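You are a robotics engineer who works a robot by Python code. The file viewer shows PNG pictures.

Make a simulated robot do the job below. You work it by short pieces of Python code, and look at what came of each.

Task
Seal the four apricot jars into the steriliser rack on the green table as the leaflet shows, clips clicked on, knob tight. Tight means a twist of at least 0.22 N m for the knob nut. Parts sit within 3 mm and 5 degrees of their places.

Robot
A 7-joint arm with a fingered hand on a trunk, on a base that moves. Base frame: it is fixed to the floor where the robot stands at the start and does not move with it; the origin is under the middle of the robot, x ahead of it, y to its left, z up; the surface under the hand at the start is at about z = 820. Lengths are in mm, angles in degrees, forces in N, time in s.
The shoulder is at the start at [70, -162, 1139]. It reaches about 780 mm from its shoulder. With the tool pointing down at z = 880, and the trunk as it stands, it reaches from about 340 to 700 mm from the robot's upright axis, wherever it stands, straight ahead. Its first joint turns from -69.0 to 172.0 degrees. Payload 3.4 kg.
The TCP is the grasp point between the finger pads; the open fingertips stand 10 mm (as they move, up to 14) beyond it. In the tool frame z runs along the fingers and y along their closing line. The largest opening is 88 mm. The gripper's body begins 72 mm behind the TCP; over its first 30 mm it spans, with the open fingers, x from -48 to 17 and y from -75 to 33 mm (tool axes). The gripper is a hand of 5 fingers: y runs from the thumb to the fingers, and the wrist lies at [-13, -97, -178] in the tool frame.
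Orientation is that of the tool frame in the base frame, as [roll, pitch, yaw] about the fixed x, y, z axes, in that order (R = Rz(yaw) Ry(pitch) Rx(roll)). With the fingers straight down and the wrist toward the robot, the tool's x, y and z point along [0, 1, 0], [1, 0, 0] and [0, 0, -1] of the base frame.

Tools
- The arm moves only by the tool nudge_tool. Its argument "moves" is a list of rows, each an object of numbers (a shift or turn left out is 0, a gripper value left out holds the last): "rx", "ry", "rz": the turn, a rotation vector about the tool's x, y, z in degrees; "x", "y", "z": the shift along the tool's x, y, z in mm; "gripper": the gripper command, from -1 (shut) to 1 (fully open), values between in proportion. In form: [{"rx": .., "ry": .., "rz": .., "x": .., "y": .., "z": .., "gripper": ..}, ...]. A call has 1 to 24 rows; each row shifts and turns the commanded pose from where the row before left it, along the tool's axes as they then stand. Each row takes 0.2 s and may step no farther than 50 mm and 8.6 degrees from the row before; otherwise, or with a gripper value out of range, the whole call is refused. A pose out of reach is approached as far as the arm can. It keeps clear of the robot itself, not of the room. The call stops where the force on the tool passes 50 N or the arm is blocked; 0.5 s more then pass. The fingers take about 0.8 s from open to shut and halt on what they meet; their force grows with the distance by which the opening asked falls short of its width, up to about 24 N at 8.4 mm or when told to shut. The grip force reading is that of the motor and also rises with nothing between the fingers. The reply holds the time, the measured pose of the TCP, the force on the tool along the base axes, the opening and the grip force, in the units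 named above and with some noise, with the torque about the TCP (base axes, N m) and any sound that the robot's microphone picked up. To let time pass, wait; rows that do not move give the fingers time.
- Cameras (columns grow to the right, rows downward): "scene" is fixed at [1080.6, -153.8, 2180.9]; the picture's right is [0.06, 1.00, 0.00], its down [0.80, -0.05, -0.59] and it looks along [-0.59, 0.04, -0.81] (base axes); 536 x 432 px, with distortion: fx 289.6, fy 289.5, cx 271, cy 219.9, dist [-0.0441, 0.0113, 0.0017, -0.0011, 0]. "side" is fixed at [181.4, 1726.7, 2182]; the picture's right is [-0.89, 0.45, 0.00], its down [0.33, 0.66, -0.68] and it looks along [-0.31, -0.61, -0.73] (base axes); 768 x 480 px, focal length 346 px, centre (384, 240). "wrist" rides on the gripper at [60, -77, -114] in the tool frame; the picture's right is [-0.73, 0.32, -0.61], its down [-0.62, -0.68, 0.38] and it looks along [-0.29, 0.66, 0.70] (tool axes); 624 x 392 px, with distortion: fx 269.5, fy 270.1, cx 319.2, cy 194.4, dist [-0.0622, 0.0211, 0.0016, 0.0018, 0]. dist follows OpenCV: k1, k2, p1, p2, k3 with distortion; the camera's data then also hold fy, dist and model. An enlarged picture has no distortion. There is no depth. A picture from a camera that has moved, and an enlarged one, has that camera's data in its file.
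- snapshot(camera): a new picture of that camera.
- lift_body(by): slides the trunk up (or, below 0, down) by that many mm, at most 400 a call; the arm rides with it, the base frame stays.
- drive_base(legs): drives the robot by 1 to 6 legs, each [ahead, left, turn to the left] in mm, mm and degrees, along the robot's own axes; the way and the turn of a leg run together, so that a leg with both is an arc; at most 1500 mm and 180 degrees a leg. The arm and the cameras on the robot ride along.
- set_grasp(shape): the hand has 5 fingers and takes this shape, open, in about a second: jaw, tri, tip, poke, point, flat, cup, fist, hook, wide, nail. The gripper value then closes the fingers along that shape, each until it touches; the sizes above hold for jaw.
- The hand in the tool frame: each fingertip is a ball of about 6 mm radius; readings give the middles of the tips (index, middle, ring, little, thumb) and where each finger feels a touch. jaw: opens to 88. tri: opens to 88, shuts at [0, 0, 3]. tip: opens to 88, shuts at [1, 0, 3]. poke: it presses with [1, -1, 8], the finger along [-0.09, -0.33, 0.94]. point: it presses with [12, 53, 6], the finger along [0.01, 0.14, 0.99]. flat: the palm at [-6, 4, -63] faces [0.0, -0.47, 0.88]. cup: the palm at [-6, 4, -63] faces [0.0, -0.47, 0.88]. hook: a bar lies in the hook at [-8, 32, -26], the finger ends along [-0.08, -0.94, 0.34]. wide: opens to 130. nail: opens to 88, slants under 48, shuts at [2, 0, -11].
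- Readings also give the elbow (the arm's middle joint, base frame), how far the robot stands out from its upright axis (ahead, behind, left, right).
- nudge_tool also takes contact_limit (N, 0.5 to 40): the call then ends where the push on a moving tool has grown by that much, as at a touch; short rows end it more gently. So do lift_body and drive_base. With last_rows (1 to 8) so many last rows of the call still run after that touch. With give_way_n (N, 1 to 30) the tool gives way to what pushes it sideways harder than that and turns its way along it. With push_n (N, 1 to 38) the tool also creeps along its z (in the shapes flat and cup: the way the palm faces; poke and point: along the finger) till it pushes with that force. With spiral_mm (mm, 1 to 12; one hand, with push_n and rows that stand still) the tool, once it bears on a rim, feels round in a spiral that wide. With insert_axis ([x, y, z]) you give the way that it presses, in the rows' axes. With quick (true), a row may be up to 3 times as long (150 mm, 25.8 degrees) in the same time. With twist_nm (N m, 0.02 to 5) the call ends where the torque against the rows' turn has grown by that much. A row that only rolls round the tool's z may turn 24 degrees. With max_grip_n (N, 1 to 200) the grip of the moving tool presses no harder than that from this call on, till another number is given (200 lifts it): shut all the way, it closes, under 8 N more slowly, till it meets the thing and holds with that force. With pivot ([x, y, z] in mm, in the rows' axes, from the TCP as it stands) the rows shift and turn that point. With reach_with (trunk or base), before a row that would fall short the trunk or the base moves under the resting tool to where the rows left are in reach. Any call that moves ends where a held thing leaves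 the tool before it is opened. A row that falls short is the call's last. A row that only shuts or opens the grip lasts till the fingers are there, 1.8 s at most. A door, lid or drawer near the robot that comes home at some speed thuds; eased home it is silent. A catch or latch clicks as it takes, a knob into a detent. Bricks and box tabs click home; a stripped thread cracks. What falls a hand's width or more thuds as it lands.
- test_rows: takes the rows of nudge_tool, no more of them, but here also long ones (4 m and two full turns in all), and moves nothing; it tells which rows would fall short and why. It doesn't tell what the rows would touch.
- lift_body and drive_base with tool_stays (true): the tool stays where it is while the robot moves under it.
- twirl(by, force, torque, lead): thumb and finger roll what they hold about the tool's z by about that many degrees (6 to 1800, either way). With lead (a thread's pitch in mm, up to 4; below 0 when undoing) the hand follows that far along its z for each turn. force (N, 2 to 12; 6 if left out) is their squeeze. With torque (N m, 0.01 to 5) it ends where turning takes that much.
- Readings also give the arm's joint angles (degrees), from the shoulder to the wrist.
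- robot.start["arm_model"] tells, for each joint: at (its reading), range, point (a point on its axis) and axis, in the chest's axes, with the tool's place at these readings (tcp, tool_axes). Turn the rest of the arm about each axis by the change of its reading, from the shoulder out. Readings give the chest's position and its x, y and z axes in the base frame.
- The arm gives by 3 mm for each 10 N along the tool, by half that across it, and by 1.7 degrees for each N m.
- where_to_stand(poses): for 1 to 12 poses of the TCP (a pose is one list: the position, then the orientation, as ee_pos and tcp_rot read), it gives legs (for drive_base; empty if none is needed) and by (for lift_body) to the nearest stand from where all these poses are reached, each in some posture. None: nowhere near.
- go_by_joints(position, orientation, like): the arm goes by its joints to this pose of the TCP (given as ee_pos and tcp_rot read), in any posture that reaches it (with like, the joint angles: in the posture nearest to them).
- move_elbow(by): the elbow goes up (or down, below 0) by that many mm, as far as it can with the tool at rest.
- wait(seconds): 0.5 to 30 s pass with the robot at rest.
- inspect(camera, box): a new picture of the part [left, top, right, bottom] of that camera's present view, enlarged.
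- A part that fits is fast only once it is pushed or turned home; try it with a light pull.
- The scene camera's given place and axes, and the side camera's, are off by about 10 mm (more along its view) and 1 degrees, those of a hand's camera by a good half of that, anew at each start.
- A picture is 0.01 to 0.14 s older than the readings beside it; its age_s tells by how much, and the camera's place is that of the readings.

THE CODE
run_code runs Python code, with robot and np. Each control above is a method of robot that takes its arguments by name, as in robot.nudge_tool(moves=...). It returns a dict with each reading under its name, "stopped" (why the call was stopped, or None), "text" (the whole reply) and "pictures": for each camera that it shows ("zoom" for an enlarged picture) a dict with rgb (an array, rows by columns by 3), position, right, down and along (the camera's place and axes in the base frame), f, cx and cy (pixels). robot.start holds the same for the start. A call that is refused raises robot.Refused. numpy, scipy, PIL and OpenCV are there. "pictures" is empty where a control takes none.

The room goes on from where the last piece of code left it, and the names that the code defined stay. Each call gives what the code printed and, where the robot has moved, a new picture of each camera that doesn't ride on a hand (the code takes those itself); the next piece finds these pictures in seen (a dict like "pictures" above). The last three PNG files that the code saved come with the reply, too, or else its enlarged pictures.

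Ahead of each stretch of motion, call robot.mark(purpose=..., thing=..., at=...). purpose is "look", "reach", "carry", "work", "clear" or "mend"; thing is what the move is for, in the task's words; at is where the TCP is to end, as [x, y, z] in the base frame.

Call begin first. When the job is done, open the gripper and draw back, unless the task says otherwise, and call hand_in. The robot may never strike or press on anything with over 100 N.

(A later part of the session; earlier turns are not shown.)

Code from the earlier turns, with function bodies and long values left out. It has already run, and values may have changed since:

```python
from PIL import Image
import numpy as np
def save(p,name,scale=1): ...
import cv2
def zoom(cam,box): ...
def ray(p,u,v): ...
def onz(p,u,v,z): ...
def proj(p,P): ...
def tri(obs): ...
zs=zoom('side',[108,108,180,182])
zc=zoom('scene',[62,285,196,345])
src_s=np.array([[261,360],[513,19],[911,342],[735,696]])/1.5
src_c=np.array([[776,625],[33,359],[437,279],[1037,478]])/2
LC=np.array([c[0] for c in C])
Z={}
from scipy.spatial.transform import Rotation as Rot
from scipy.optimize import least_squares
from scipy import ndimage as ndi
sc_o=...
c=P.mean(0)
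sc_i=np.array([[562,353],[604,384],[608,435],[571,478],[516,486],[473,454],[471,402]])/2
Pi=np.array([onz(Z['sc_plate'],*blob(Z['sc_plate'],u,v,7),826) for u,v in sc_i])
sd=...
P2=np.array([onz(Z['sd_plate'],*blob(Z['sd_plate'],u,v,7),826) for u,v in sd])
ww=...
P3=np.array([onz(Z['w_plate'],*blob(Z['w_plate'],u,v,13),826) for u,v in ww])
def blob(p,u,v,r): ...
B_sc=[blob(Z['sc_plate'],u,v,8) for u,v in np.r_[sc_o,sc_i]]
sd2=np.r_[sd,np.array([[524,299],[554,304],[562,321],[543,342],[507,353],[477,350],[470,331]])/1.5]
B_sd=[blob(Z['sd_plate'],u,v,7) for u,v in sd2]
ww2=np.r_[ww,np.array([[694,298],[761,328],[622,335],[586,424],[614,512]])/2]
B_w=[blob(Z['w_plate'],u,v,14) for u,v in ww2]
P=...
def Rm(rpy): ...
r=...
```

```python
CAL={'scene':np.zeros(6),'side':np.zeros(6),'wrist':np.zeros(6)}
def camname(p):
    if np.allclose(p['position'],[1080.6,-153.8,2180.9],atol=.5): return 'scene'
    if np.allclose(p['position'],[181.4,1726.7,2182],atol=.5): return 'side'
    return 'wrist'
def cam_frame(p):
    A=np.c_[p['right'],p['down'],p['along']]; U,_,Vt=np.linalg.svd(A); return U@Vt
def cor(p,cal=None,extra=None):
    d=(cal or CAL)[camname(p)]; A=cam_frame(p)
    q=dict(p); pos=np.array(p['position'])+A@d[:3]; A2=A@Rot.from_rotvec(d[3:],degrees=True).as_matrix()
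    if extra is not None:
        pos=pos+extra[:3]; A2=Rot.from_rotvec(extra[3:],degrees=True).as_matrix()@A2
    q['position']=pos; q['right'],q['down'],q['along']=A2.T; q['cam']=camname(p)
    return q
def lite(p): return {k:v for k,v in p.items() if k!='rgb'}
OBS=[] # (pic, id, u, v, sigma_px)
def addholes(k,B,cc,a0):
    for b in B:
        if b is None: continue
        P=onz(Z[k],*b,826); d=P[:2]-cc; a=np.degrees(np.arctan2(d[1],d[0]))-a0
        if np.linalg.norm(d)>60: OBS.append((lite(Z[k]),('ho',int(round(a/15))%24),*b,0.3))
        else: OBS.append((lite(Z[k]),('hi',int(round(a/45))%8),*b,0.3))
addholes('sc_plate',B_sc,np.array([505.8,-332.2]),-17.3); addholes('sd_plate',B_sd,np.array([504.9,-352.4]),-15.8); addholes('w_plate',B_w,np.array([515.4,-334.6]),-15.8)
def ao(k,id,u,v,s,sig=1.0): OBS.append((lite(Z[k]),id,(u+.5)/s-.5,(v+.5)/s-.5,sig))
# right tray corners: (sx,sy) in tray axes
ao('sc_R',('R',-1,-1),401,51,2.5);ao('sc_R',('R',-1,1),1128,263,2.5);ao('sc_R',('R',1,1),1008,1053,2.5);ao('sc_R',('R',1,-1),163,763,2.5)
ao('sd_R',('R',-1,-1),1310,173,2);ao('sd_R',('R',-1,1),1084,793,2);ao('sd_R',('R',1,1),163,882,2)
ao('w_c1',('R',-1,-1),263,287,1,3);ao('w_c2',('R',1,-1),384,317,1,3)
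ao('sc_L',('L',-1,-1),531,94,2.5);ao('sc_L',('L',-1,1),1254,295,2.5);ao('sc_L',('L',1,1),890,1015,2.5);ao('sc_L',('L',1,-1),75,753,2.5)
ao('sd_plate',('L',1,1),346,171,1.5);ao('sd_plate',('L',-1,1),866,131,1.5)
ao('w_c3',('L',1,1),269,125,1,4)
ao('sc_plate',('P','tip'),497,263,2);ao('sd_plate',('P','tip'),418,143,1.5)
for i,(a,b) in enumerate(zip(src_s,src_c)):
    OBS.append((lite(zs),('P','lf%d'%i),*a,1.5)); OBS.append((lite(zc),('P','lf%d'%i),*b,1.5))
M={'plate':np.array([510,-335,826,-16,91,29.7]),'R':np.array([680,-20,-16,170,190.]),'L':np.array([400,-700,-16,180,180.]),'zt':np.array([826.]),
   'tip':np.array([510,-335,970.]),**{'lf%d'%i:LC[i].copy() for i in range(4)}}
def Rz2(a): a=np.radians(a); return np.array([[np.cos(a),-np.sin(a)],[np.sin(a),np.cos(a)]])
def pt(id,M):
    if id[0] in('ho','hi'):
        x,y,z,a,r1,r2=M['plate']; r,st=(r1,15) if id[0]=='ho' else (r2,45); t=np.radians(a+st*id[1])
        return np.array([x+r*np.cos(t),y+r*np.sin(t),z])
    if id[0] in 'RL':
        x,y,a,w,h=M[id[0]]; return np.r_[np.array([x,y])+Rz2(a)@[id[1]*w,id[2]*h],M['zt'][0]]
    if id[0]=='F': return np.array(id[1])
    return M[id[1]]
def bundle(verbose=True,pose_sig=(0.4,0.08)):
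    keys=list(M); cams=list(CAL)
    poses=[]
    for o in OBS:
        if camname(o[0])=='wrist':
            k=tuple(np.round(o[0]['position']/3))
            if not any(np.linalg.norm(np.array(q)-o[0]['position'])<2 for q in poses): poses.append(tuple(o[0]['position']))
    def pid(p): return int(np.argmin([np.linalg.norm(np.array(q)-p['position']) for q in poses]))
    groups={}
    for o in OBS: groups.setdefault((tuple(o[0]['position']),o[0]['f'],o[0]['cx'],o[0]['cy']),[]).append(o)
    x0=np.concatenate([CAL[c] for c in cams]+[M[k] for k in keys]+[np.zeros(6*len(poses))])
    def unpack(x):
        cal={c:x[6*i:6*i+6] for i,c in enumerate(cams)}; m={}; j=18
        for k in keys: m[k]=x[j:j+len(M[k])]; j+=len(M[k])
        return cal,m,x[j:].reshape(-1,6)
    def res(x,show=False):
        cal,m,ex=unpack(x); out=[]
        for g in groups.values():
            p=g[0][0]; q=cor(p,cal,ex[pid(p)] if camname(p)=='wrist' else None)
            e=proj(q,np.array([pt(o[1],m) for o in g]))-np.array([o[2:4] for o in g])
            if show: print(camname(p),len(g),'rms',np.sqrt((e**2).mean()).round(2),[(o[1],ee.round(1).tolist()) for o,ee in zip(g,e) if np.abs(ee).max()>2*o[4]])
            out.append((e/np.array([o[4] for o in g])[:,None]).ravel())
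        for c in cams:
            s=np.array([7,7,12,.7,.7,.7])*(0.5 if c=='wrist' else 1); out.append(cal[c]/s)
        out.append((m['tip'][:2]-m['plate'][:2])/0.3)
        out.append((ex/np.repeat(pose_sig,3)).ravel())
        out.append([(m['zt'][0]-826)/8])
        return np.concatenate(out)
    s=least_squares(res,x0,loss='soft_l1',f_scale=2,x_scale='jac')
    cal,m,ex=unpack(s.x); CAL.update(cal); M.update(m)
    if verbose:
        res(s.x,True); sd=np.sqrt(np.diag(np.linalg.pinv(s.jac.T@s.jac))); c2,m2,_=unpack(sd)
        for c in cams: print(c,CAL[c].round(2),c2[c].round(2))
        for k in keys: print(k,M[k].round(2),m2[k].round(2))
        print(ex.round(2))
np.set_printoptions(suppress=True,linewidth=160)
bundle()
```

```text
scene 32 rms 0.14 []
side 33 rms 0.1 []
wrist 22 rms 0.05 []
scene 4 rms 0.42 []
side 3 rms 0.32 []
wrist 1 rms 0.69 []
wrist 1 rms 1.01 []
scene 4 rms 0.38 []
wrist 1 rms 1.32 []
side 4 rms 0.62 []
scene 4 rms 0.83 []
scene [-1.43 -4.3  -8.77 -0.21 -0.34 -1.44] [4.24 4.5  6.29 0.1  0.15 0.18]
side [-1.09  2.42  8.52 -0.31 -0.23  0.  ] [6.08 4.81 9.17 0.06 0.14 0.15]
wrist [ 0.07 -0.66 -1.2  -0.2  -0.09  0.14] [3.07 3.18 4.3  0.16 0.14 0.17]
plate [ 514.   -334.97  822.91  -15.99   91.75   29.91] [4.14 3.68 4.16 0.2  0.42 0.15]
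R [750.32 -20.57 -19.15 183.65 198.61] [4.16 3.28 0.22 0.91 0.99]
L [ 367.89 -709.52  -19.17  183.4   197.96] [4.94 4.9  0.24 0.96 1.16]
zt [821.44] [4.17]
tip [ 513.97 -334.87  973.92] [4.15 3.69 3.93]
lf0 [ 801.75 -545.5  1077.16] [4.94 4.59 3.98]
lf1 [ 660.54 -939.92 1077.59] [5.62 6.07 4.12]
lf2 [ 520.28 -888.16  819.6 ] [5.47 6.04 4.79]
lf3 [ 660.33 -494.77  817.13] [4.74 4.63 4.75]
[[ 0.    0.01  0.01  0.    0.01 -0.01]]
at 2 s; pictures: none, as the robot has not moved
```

```python
def zoom_at(cam,P,half=None):
    p=seen[cam] if cam!='wrist' else robot.snapshot(camera='wrist')['pictures']['wrist']
    u,v=proj(cor(p),P); H,W=p['rgb'].shape[:2]
    hw=(half or W/12); hh=hw*H/W
    u=np.clip(u,hw,W-hw); v=np.clip(v,hh,H-hh)
    return zoom(cam,[round(u-hw),round(v-hh),round(u+hw),round(v+hh)])
def crop(p,P,half,scale,curves=(),pts=(),raw=False):
    q=p if raw else cor(p); u,v=proj(q,P); x0,y0=int(round(u-half)),int(round(v-half))
    Mx=np.array([[scale,0,-x0*scale+ (scale-1)/2],[0,scale,-y0*scale+(scale-1)/2]],float)
    im=cv2.warpAffine(p['rgb'],Mx,(int(2*half*scale),)*2,flags=cv2.INTER_CUBIC)
    for i,c in enumerate(curves):
        uv=proj(q,np.array(c))@Mx[:,:2].T+Mx[:,2]
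        cv2.polylines(im,[np.round(uv*16).astype(np.int32)],False,(0,255,255) if i%2==0 else (255,0,255),1,cv2.LINE_AA,4)
    for c in pts:
        uv=proj(q,np.array(c))@Mx[:,:2].T+Mx[:,2]; cv2.drawMarker(im,tuple(np.round(uv).astype(int).tolist()),(255,255,0),cv2.MARKER_CROSS,9,1)
    return im
def sheet(ims,name,cols=None):
    cols=cols or len(ims); h=max(i.shape[0] for i in ims); w=max(i.shape[1] for i in ims); rows=(len(ims)+cols-1)//cols
    S=np.zeros((rows*h,cols*w,3),np.uint8)
    for k,i in enumerate(ims): S[k//cols*h:k//cols*h+i.shape[0],k%cols*w:k%cols*w+i.shape[1]]=i
    Image.fromarray(S).save(name)
def circ(c,r,z,n=72):
    t=np.linspace(0,2*np.pi,n+1); return np.c_[c[0]+r*np.cos(t),c[1]+r*np.sin(t),np.full(n+1,z)]
def rect(c,a,w,h,z):
    q=np.array([[-1,-1],[1,-1],[1,1],[-1,1],[-1,-1]])*[w/2,h/2]; return np.c_[q@Rz2(a).T+np.array(c[:2]),np.full(5,z)]
def T2(*obs):
    X,e=tri([(cor(Z[k]),(u+.5)/s-.5,(v+.5)/s-.5) for k,u,v,s in obs]); return X.round(1),e
def OZ(k,u,v,s,z): return onz(cor(Z[k]),(u+.5)/s-.5,(v+.5)/s-.5,z).round(1)
Z['sd_L']=zoom('side',[136,110,264,190]); save(Z['sd_L'],'a.png',2)
Z['sc_L2']=zoom('scene',[116,226,205,298]); save(Z['sc_L2'],'b.png',2.5)
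```

```text
at 2 s; pictures: a.png, b.png
```

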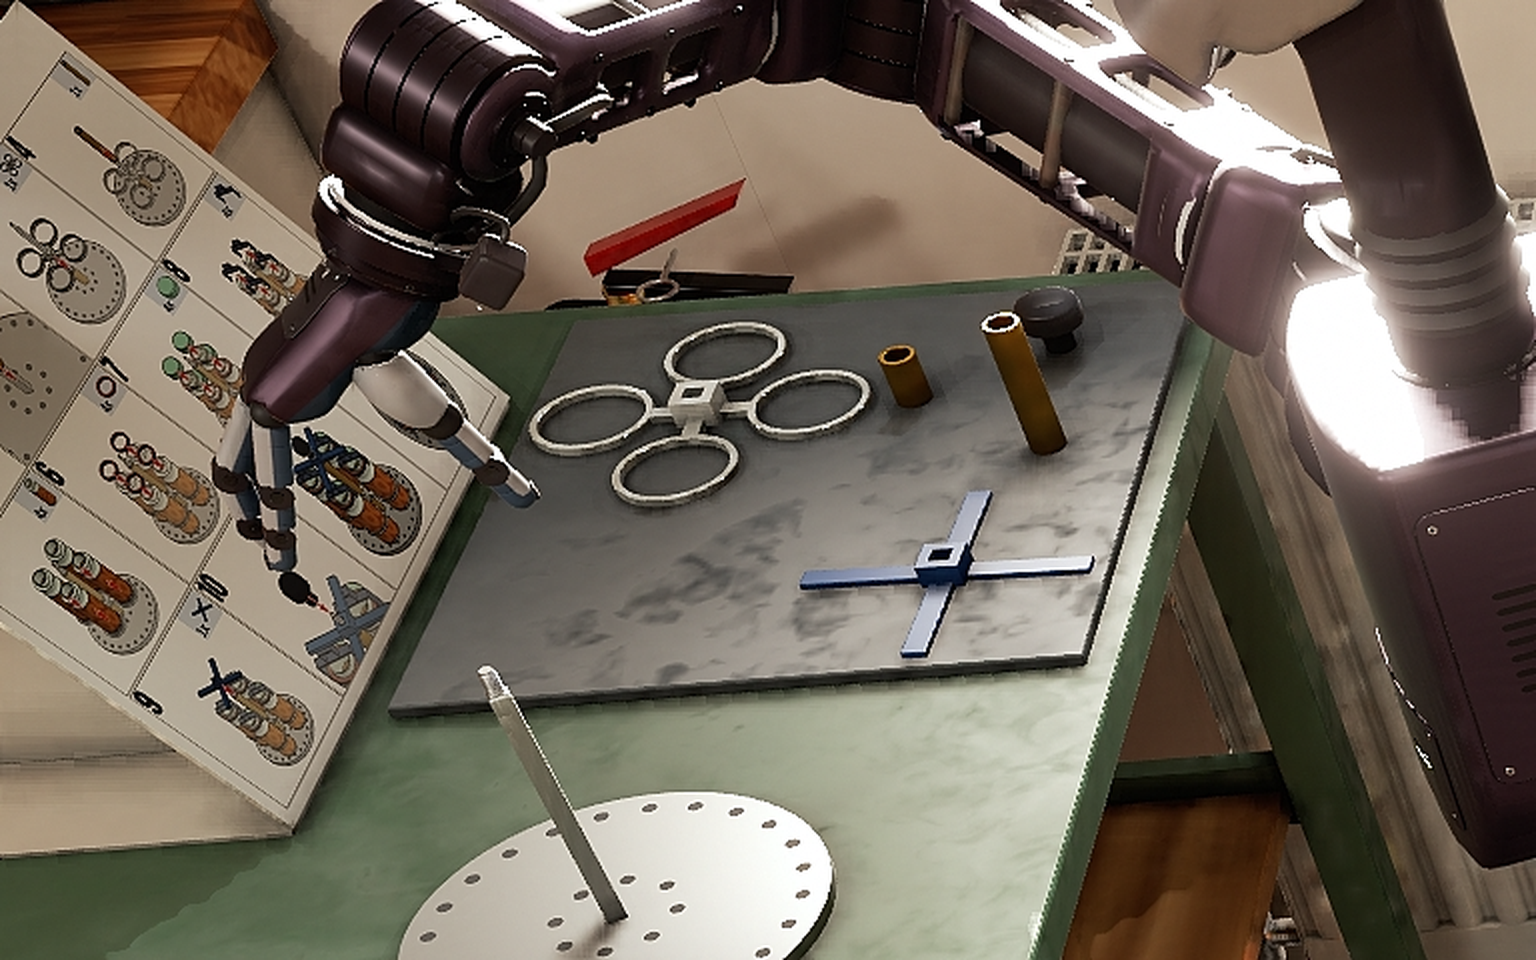

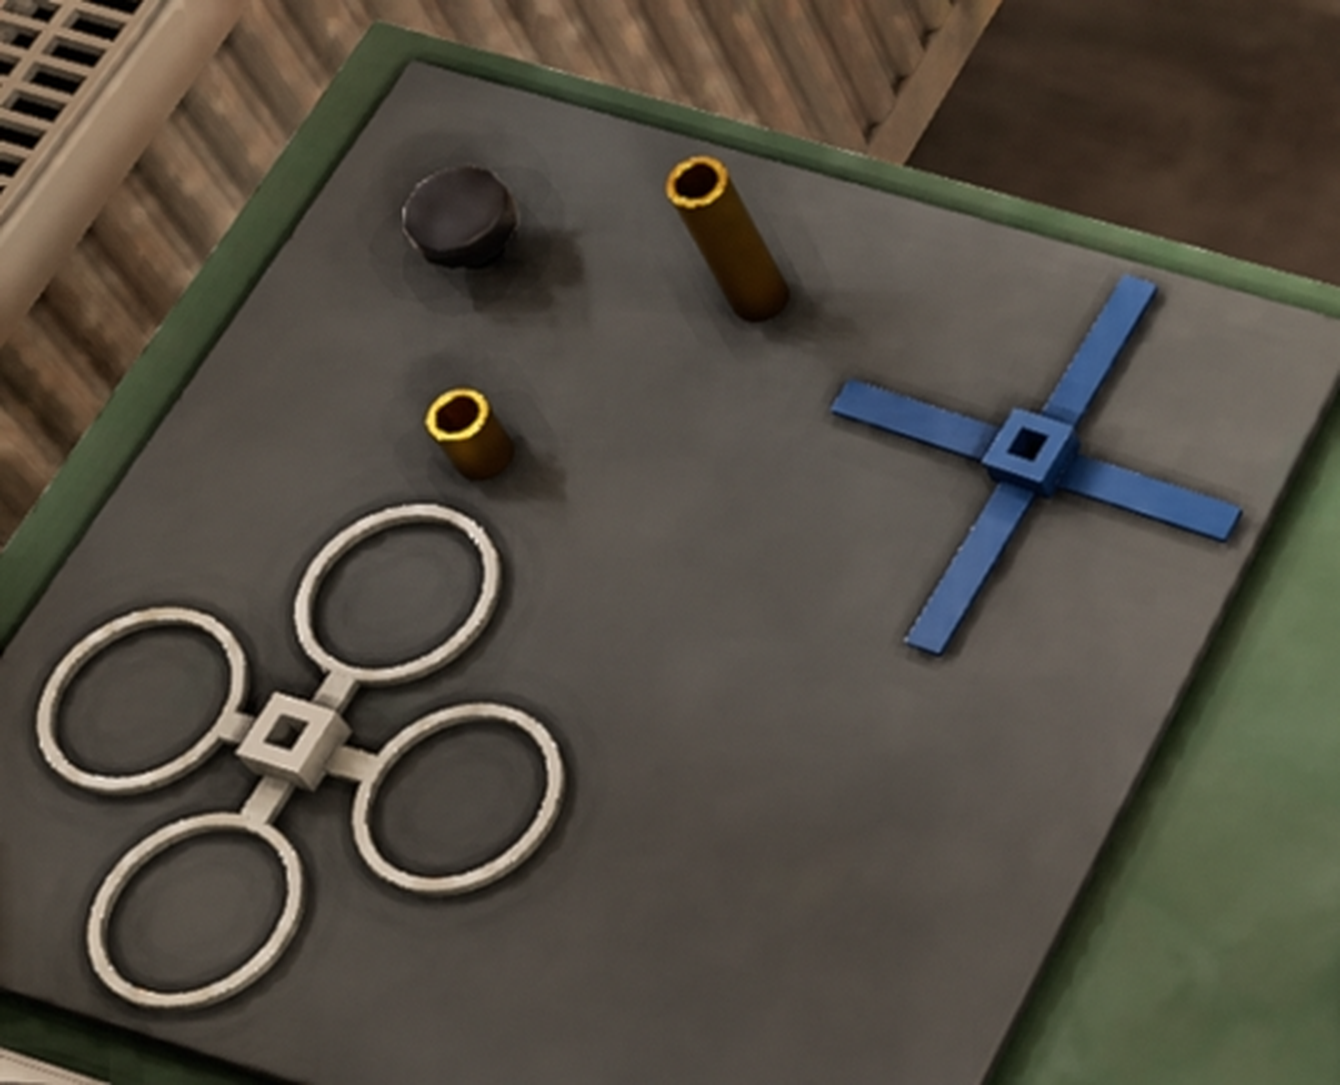

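```python
ss=T2(('sc_L2',458,414,2.5),('sd_L',897,355,2)); ls=T2(('sc_L2',697,182,2.5),('sd_L',1000,322,2)); hb=T2(('sc_L2',287,732,2.5),('sd_L',692,393,2)); cr=T2(('sc_L2',1027,444,2.5),('sd_L',940,555,2)); kn=T2(('sc_L2',457,209,2.5),('sd_L',1047,302,2))
for n,a in zip(['ss','ls','hub','cross','knob'],[ss,ls,hb,cr,kn]): print(n,a)
zt=M['zt'][0]
ims=[]
ss,ls,hb,cr,kn=[a[0] for a in (ss,ls,hb,cr,kn)]
for k in('sc_L2','sd_L'):
    ims.append(crop(Z[k],ss-[0,0,15],35,5,[circ(ss,10,ss[2]),circ(ss,7,ss[2]),circ(ss,10,zt)]))
    ims.append(crop(Z[k],ls-[0,0,40],50,3.5,[circ(ls,10,ls[2]),circ(ls,7,ls[2]),circ(ls,10,zt)]))
    ims.append(crop(Z[k],hb,25,7,[rect(hb,-19,24,24,hb[2]),rect(hb,-19,11,11,hb[2]),rect(hb,-19,24,24,zt)]))
    ims.append(crop(Z[k],kn-[0,0,15],35,5,[circ(kn,19,kn[2]),circ(kn,8,zt)]))
sheet(ims,'a.png',4)
for u,v in[(397,593),(459,797),(195,909),(142,698)]:
    P=OZ('sc_L2',u,v,2.5,zt+4); print(P, np.linalg.norm(P[:2]-hb[:2]), np.degrees(np.arctan2(*(P-hb)[1::-1])))
for u,v in[(1140,278),(1235,524),(923,647),(840,395)]:
    P=OZ('sc_L2',u,v,2.5,zt+4); print(P, np.linalg.norm(P[:2]-cr[:2]), np.degrees(np.arctan2(*(P-cr)[1::-1])))
px,py,pz,pa=M['plate'][:4]; tz=M['tip'][2]
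ims=[]
for k in('sc_plate','sd_plate'):
    ims.append(crop(Z[k],[px,py,tz-8],20,12,[rect([px,py],pa,10,10,tz-12),circ([px,py],3.5,tz)]))
    ims.append(crop(Z[k],[px,py,pz],20,12,[rect([px,py],pa,10,10,pz)]))
ims.append(crop(Z['w_plate'],[px,py,pz],30,8,[rect([px,py],pa,10,10,pz)]))
sheet(ims,'b.png',3)
```

```text
ss (array([ 303.8, -772.2,  851.9]), [array([-0., -0.]), array([-0.,  0.])])
ls (array([ 241.5, -684.6,  903.2]), [array([-0.1, -0.3]), array([-0.1,  0.3])])
hub (array([ 418.9, -809.9,  838.2]), [array([0. , 0.1]), array([ 0. , -0.1])])
cross (array([ 314., -574.,  836.]), [array([0. , 0.1]), array([ 0. , -0.1])])
knob (array([ 215.7, -792. ,  851.5]), [array([-0.5, -1.1]), array([-0.4,  0.8])])
[ 360.2 -790.3  825.4] 61.88578188889593 161.5357738267835
[ 439.  -751.9  825.4] 61.38411846723875 70.88615305472096
[ 476.8 -831.5  825.4] 61.797815495371715 -20.45838205363571
[ 397.9 -869.2  825.4] 62.90858446984806 -109.50065991393278
[ 239.  -545.2  825.4] 80.33952949824885 158.99321056922818
[ 343.  -499.   825.4] 80.4114419718985 68.86017519134235
[ 387.7 -602.5  825.4] 79.01860540404392 -21.141628264102867
[ 285.2 -647.9  825.4] 79.31361799842443 -111.2916501386979
at 2 s; pictures: a.png, b.png
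```

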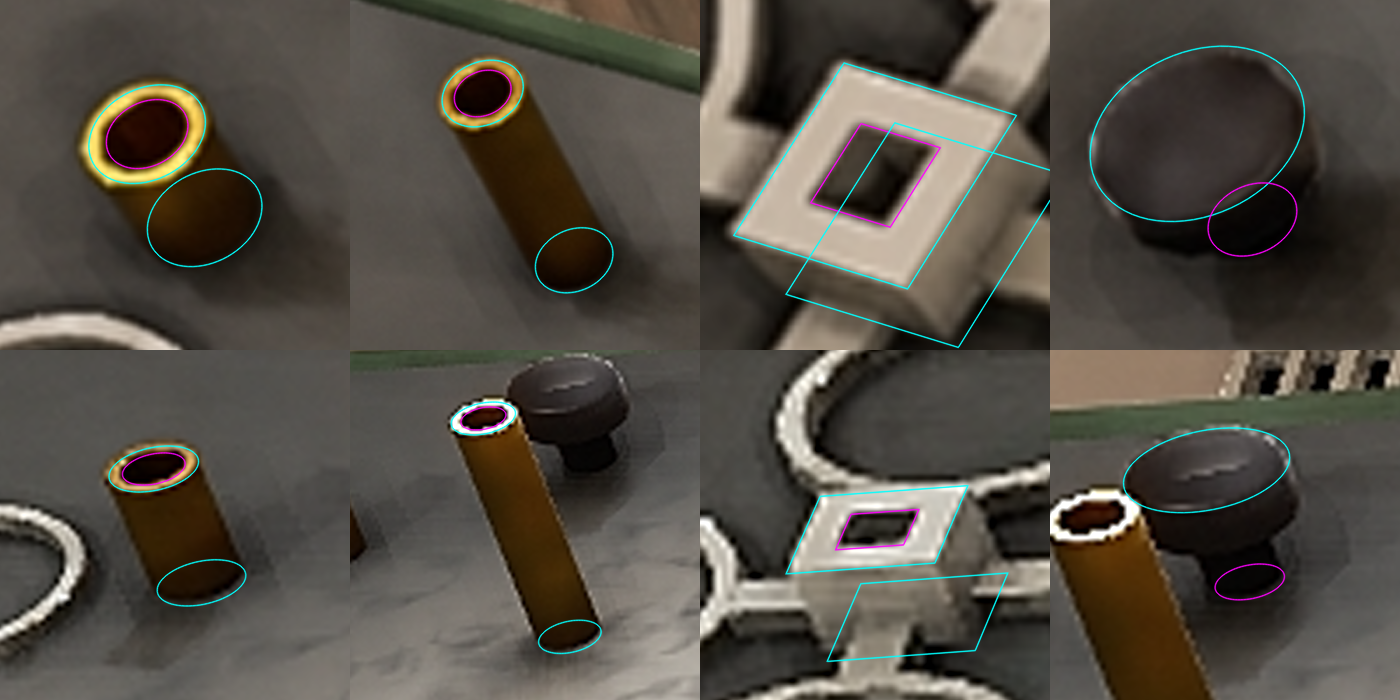

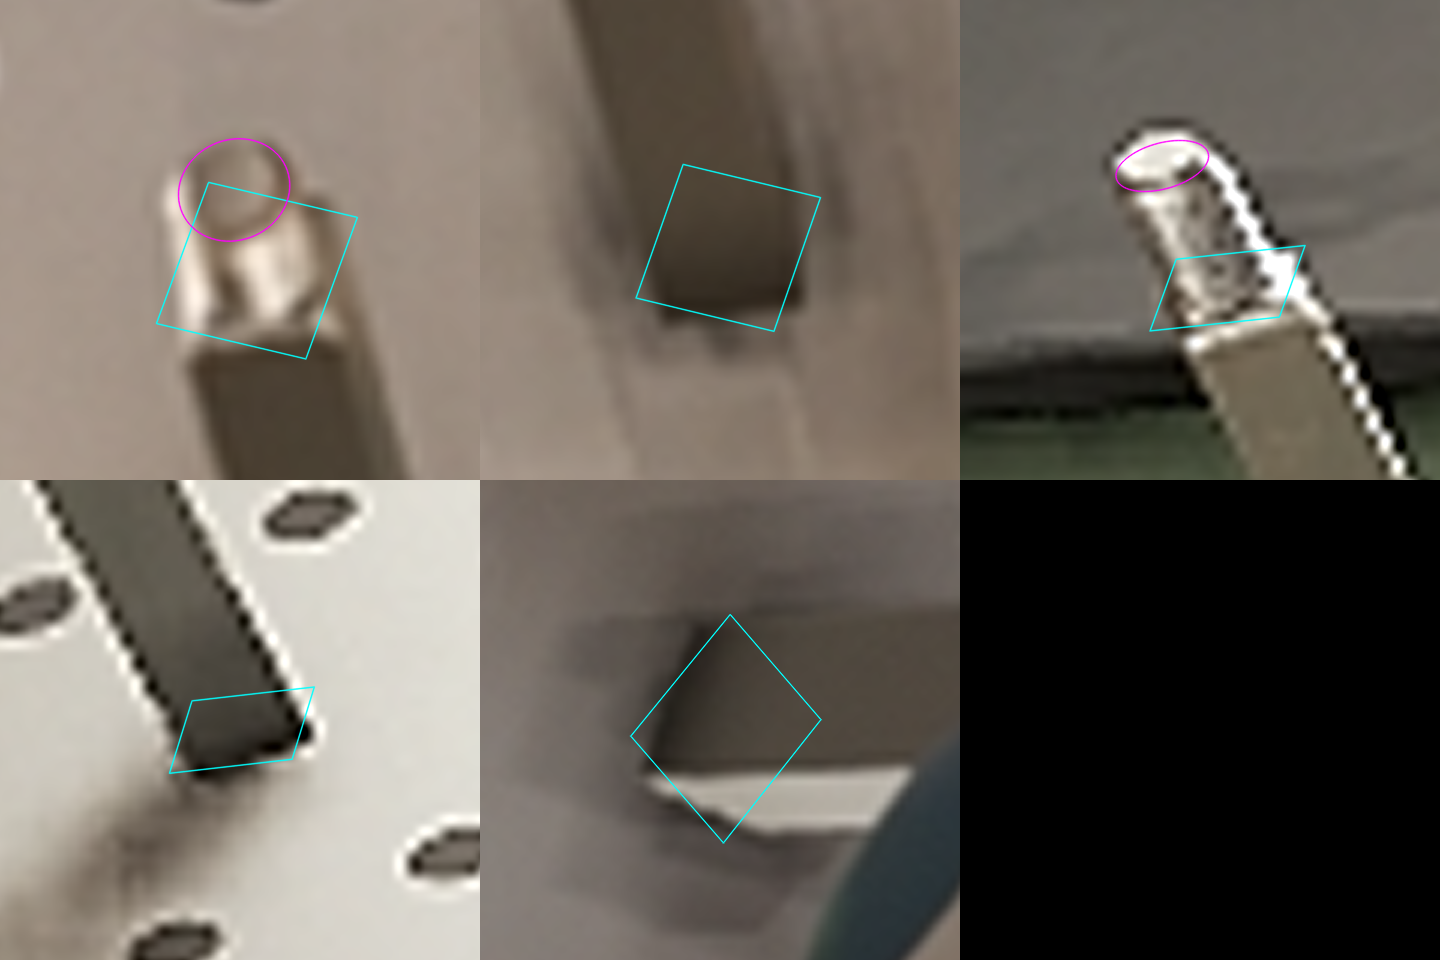

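```python
def uncrop(p,P,half,scale,x,y):
    u,v=proj(cor(p),P); x0,y0=int(round(u-half)),int(round(v-half))
    return (x-(scale-1)/2)/scale+x0,(y-(scale-1)/2)/scale+y0
c=[onz(cor(Z['w_plate']),*uncrop(Z['w_plate'],[px,py,pz],30,8,x-480,y-480),pz) for x,y in[(700,620),(645,778),(760,831)]]
for q in c: print(q-[px,py,pz], np.degrees(np.arctan2(q[1]-py,q[0]-px)),np.hypot(q[1]-py,q[0]-px)*2**.5)
print(np.degrees(np.arctan2(*(c[1]-c[0])[1::-1])),np.linalg.norm(c[1]-c[0]))
Z['w_jar1']=zoom('wrist',[160,142,264,207+0]); Z['w_jar1b']=zoom('wrist',[158,140,282,218]); save(Z['w_jar1b'],'a.png',2)
Z['w_lid']=zoom('wrist',[84,115,196,185]); save(Z['w_lid'],'b.png',2)
Z['w_clip2']=zoom('wrist',[0,0,104,65])
Z['w_far']=zoom('wrist',[130,10,270,98]); save(Z['w_far'],'c.png',2)
```

```text
[4.9006393  5.24424827 0.        ] 46.93987568985684 10.15070494539963
[-5.1970218   3.85093608  0.        ] 143.46196042084281 9.147540033807926
[-4.44268611 -5.58414464  0.        ] -128.50538457926123 10.091593647890104
-172.14372806448327 10.193335006052815
at 2 s; pictures: a.png, b.png, c.png
```

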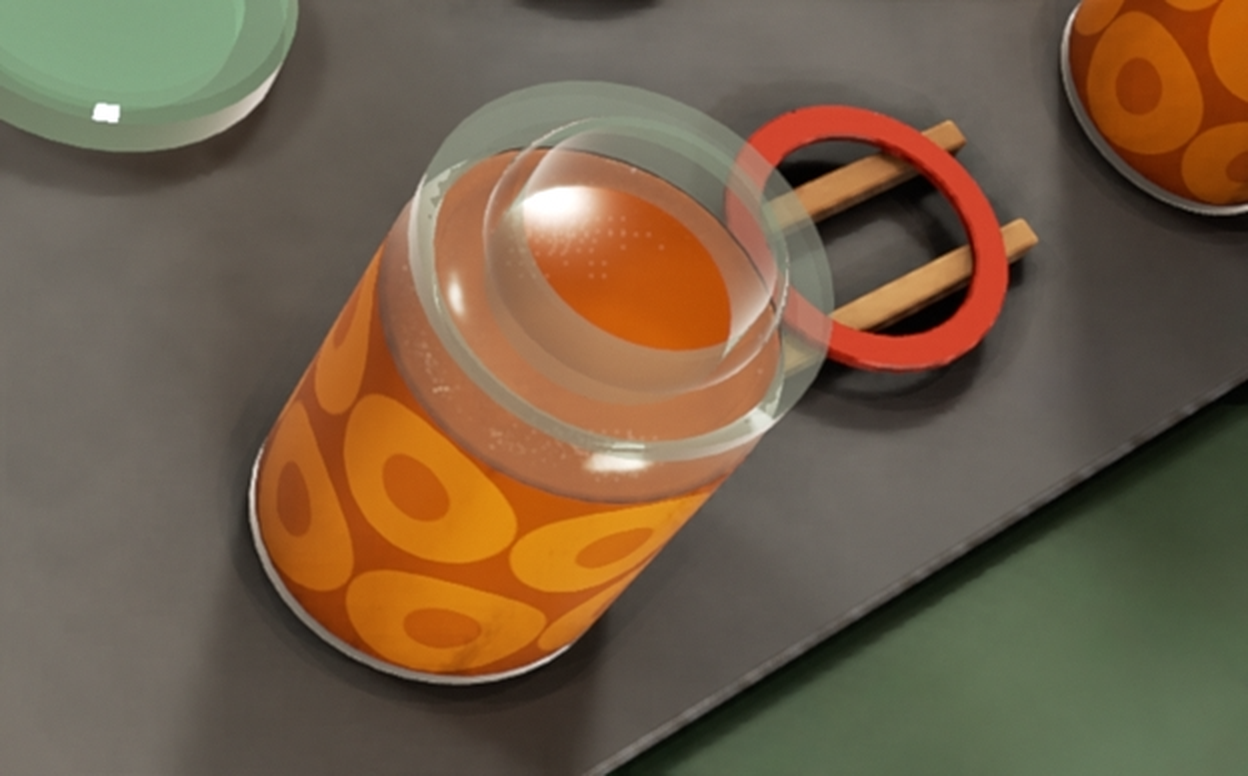

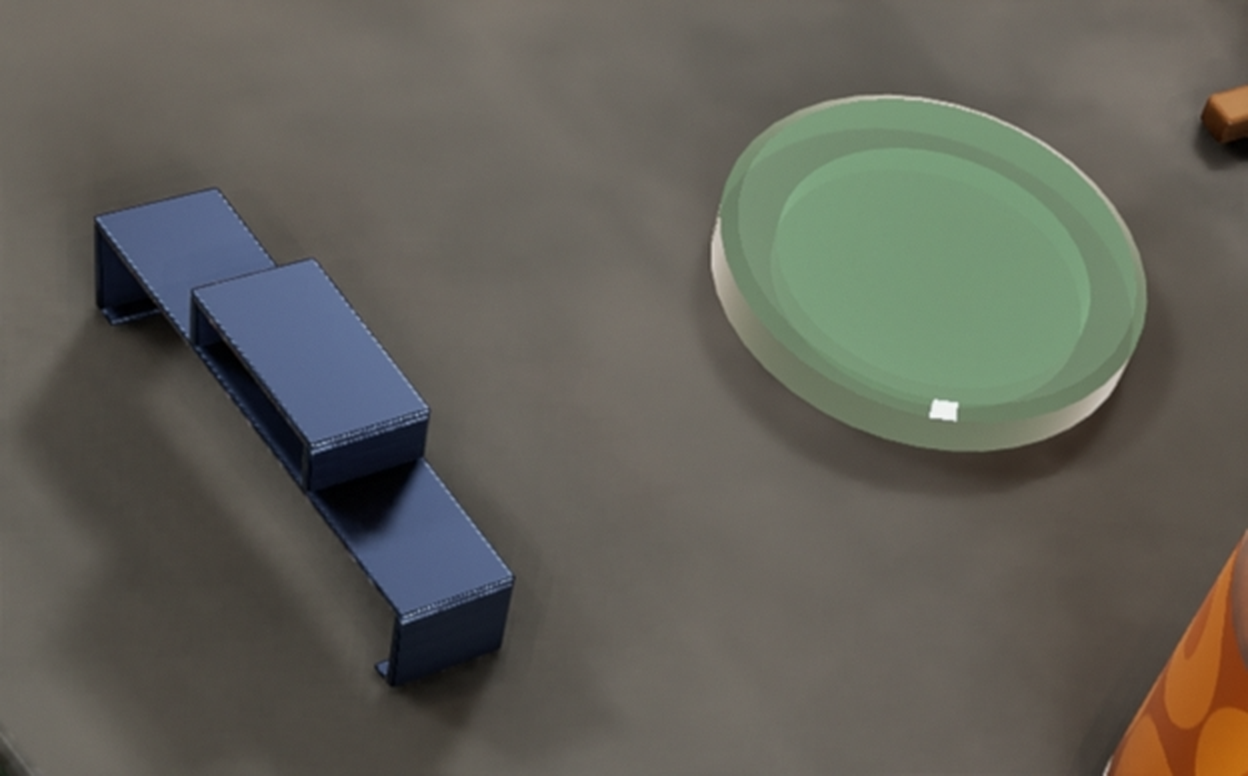

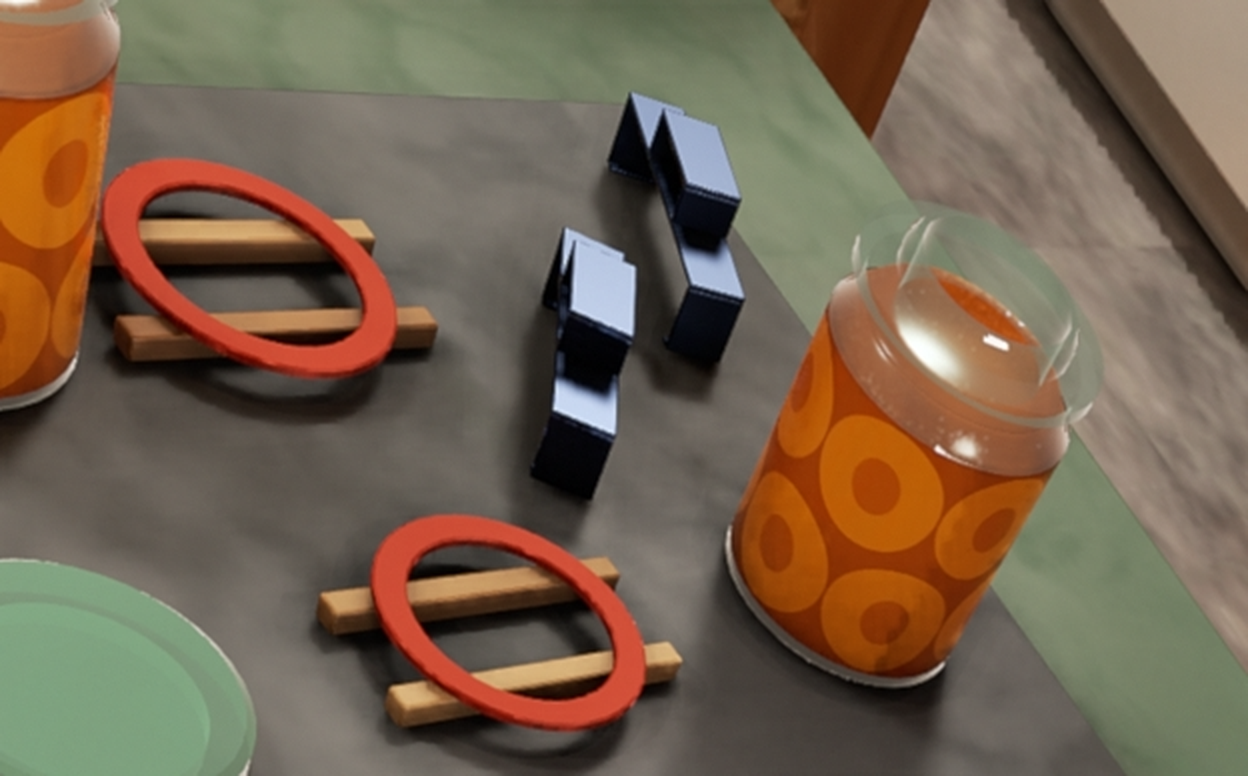

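```python
def clip_pts(k,s,pts,z): return np.array([OZ(k,u,v,s,z) for u,v in pts])
# clip A: triangulate corners of its top
print(T2(('w_lid',213,189,2),('sc_R',713,196,2.5)),T2(('w_lid',513,576,2),('sc_R',596,184,2.5)))
for z in (838,840,842):
    P=clip_pts('w_lid',2,[(96,217),(217,187),(513,577),(401,617)],z); print(z,P.mean(0),[np.linalg.norm(P[i]-P[(i+1)%4]).round(1) for i in range(4)])
def vertical_h(k,s,bot,top,zb):
    B=OZ(k,*bot,s,zb); q=cor(Z[k]); t=np.array([(top[0]+.5)/s-.5,(top[1]+.5)/s-.5])
    hs=np.arange(-40,130,.1); e=np.linalg.norm(proj(q,B+hs[:,None]*[0,0,1])-t,axis=1); return hs[e.argmin()].round(1),e.min().round(1),B
print('leg',vertical_h('w_lid',2,(392,686),(401,617),zt),vertical_h('w_lid',2,(499,648),(513,577),zt))
h=vertical_h('w_lid',2,(392,686),(401,617),zt)[0]
print('box',vertical_h('w_lid',2,(309,490),(312,443),zt+h))
def FC(k,s,pts,z):
    P=clip_pts(k,s,pts,z); a=np.linalg.lstsq(np.c_[2*P[:,:2],np.ones(len(P))],(P[:,:2]**2).sum(1),rcond=None)[0]
    return a[:2].round(1),np.sqrt(a[2]+a[0]**2+a[1]**2).round(2)
print('jar bottom',FC('w_jar1b',2,[(249,500),(275,580),(350,654),(460,685),(560,655)],zt))
for z in (905,910,915):
    print(z,'flange',FC('w_jar1b',2,[(430,160),(500,98),(580,81),(700,112),(790,190),(832,300),(812,380)],z),FC('sc_R',2.5,[(358,232),(375,190),(417,174),(460,190),(477,235)],z))
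    print(z,'neck',FC('w_jar1b',2,[(486,225),(520,146),(595,117),(700,145),(789,275),(740,375),(660,402),(540,340)],z))
print('ring',T2(('w_jar1b',867,237,2),('sc_R',376,487,2.5)))
for z in (829,831): print(FC('w_jar1b',2,[(835,106),(930,140),(1007,250),(985,330),(900,368)],z),FC('w_jar1b',2,[(840,136),(920,165),(974,250),(950,312),(895,335)],z))
for z in (829,831,833): print('lid',FC('w_lid',2,[(722,205),(770,128),(880,96),(1020,135),(1120,220),(1146,300)],z),FC('sc_R',2.5,[(552,360),(570,322),(610,306),(650,322),(667,365)],z))
print('lid low',FC('w_lid',2,[(712,262),(750,345),(850,422),(970,451),(1080,420)],zt+3))
```

```text
(array([612.8,   6.5, 856.8]), [array([-15.2,  -7.7]), array([-2.3,  1.1])]) (array([599.2, -49.7, 845.7]), [array([-1.6, -0.8]), array([-0.3,  0.1])])
838 [606.475 -16.225 838.   ] [np.float64(13.7), np.float64(62.8), np.float64(13.6), np.float64(62.7)]
840 [605.55 -16.95 840.  ] [np.float64(13.7), np.float64(62.3), np.float64(13.7), np.float64(62.3)]
842 [604.65  -17.675 842.   ] [np.float64(13.6), np.float64(62.1), np.float64(13.6), np.float64(62.0)]
leg (np.float64(20.6), np.float64(0.8), array([588. , -44.9, 821.4])) (np.float64(21.2), np.float64(0.2), array([600.5, -49.3, 821.4]))
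box (np.float64(12.3), np.float64(0.3), array([594.8, -26.4, 842. ]))
jar bottom (array([ 648.6, -143. ]), np.float64(29.64))
905 flange (array([ 654.3, -142.3]), np.float64(30.02)) (array([ 640.9, -143.3]), np.float64(29.3))
905 neck (array([ 656.4, -142.6]), np.float64(22.52))
910 flange (array([ 650.9, -142.5]), np.float64(29.58)) (array([ 642.7, -143.3]), np.float64(29.2))
910 neck (array([ 652.9, -142.8]), np.float64(22.19))
915 flange (array([ 647.4, -142.8]), np.float64(29.12)) (array([ 644.4, -143.4]), np.float64(29.09))
915 neck (array([ 649.4, -143.1]), np.float64(21.86))
ring (array([ 741.7, -166.4,  832. ]), [array([1.1, 0.9]), array([ 0.4, -0. ])])
(array([ 745.1, -166.3]), np.float64(28.0)) (array([ 745.1, -166. ]), np.float64(21.18))
(array([ 743.5, -166.3]), np.float64(27.86)) (array([ 743.4, -165.9]), np.float64(21.12))
lid (array([687.9, -46.8]), np.float64(29.0)) (array([685.8, -47.4]), np.float64(29.1))
lid (array([686.7, -47.4]), np.float64(28.88)) (array([686.4, -47.6]), np.float64(29.06))
lid (array([685.4, -47.9]), np.float64(28.71)) (array([687. , -47.7]), np.float64(29.01))
lid low (array([686.2, -47.8]), np.float64(28.92))
at 2 s; pictures: none, as the robot has not moved
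```

```python
Z['sc_R1']=zoom('scene',[240,288,329,360]); Z['sc_R2']=zoom('scene',[255,325,344,397]); Z['sc_R3']=zoom('scene',[262,290,351,362]); Z['sc_R4']=zoom('scene',[235,325,324,397])
j=[645.5,-143.2]
cs=[circ(j,29,917.7),circ(j,29,914),circ(j,22,917.7),circ(j,29,zt+3),circ(j,29,zt+76)]
sheet([crop(Z['w_jar1b'],[*j,875],190,2.4,cs),crop(Z['sc_R1'],[*j,875],60,7,cs),crop(Z['sd_R'],[*j,875],70,6,cs),crop(Z['sd_R'],[*j,875],70,6)],'a.png',2)
l=[686.4,-47.6]; cs=[circ(l,29,831.4),circ(l,29,zt+3),circ(l,20.5,zt),circ(l,20.5,zt+3)]
g=[742,-166.2]; cg=[circ(g,27.8,832),circ(g,21,832),circ(g,27.8,829)]
sheet([crop(Z['w_lid'],[*l,826],130,3,cs),crop(Z['w_jar1b'],[*g,830],110,3.5,cg),crop(Z['sd_R'],[*l,826],45,8,cs),crop(Z['sd_R'],[*g,830],50,7,cg)],'b.png',2)
```

```text
at 2 s; pictures: a.png, b.png
```

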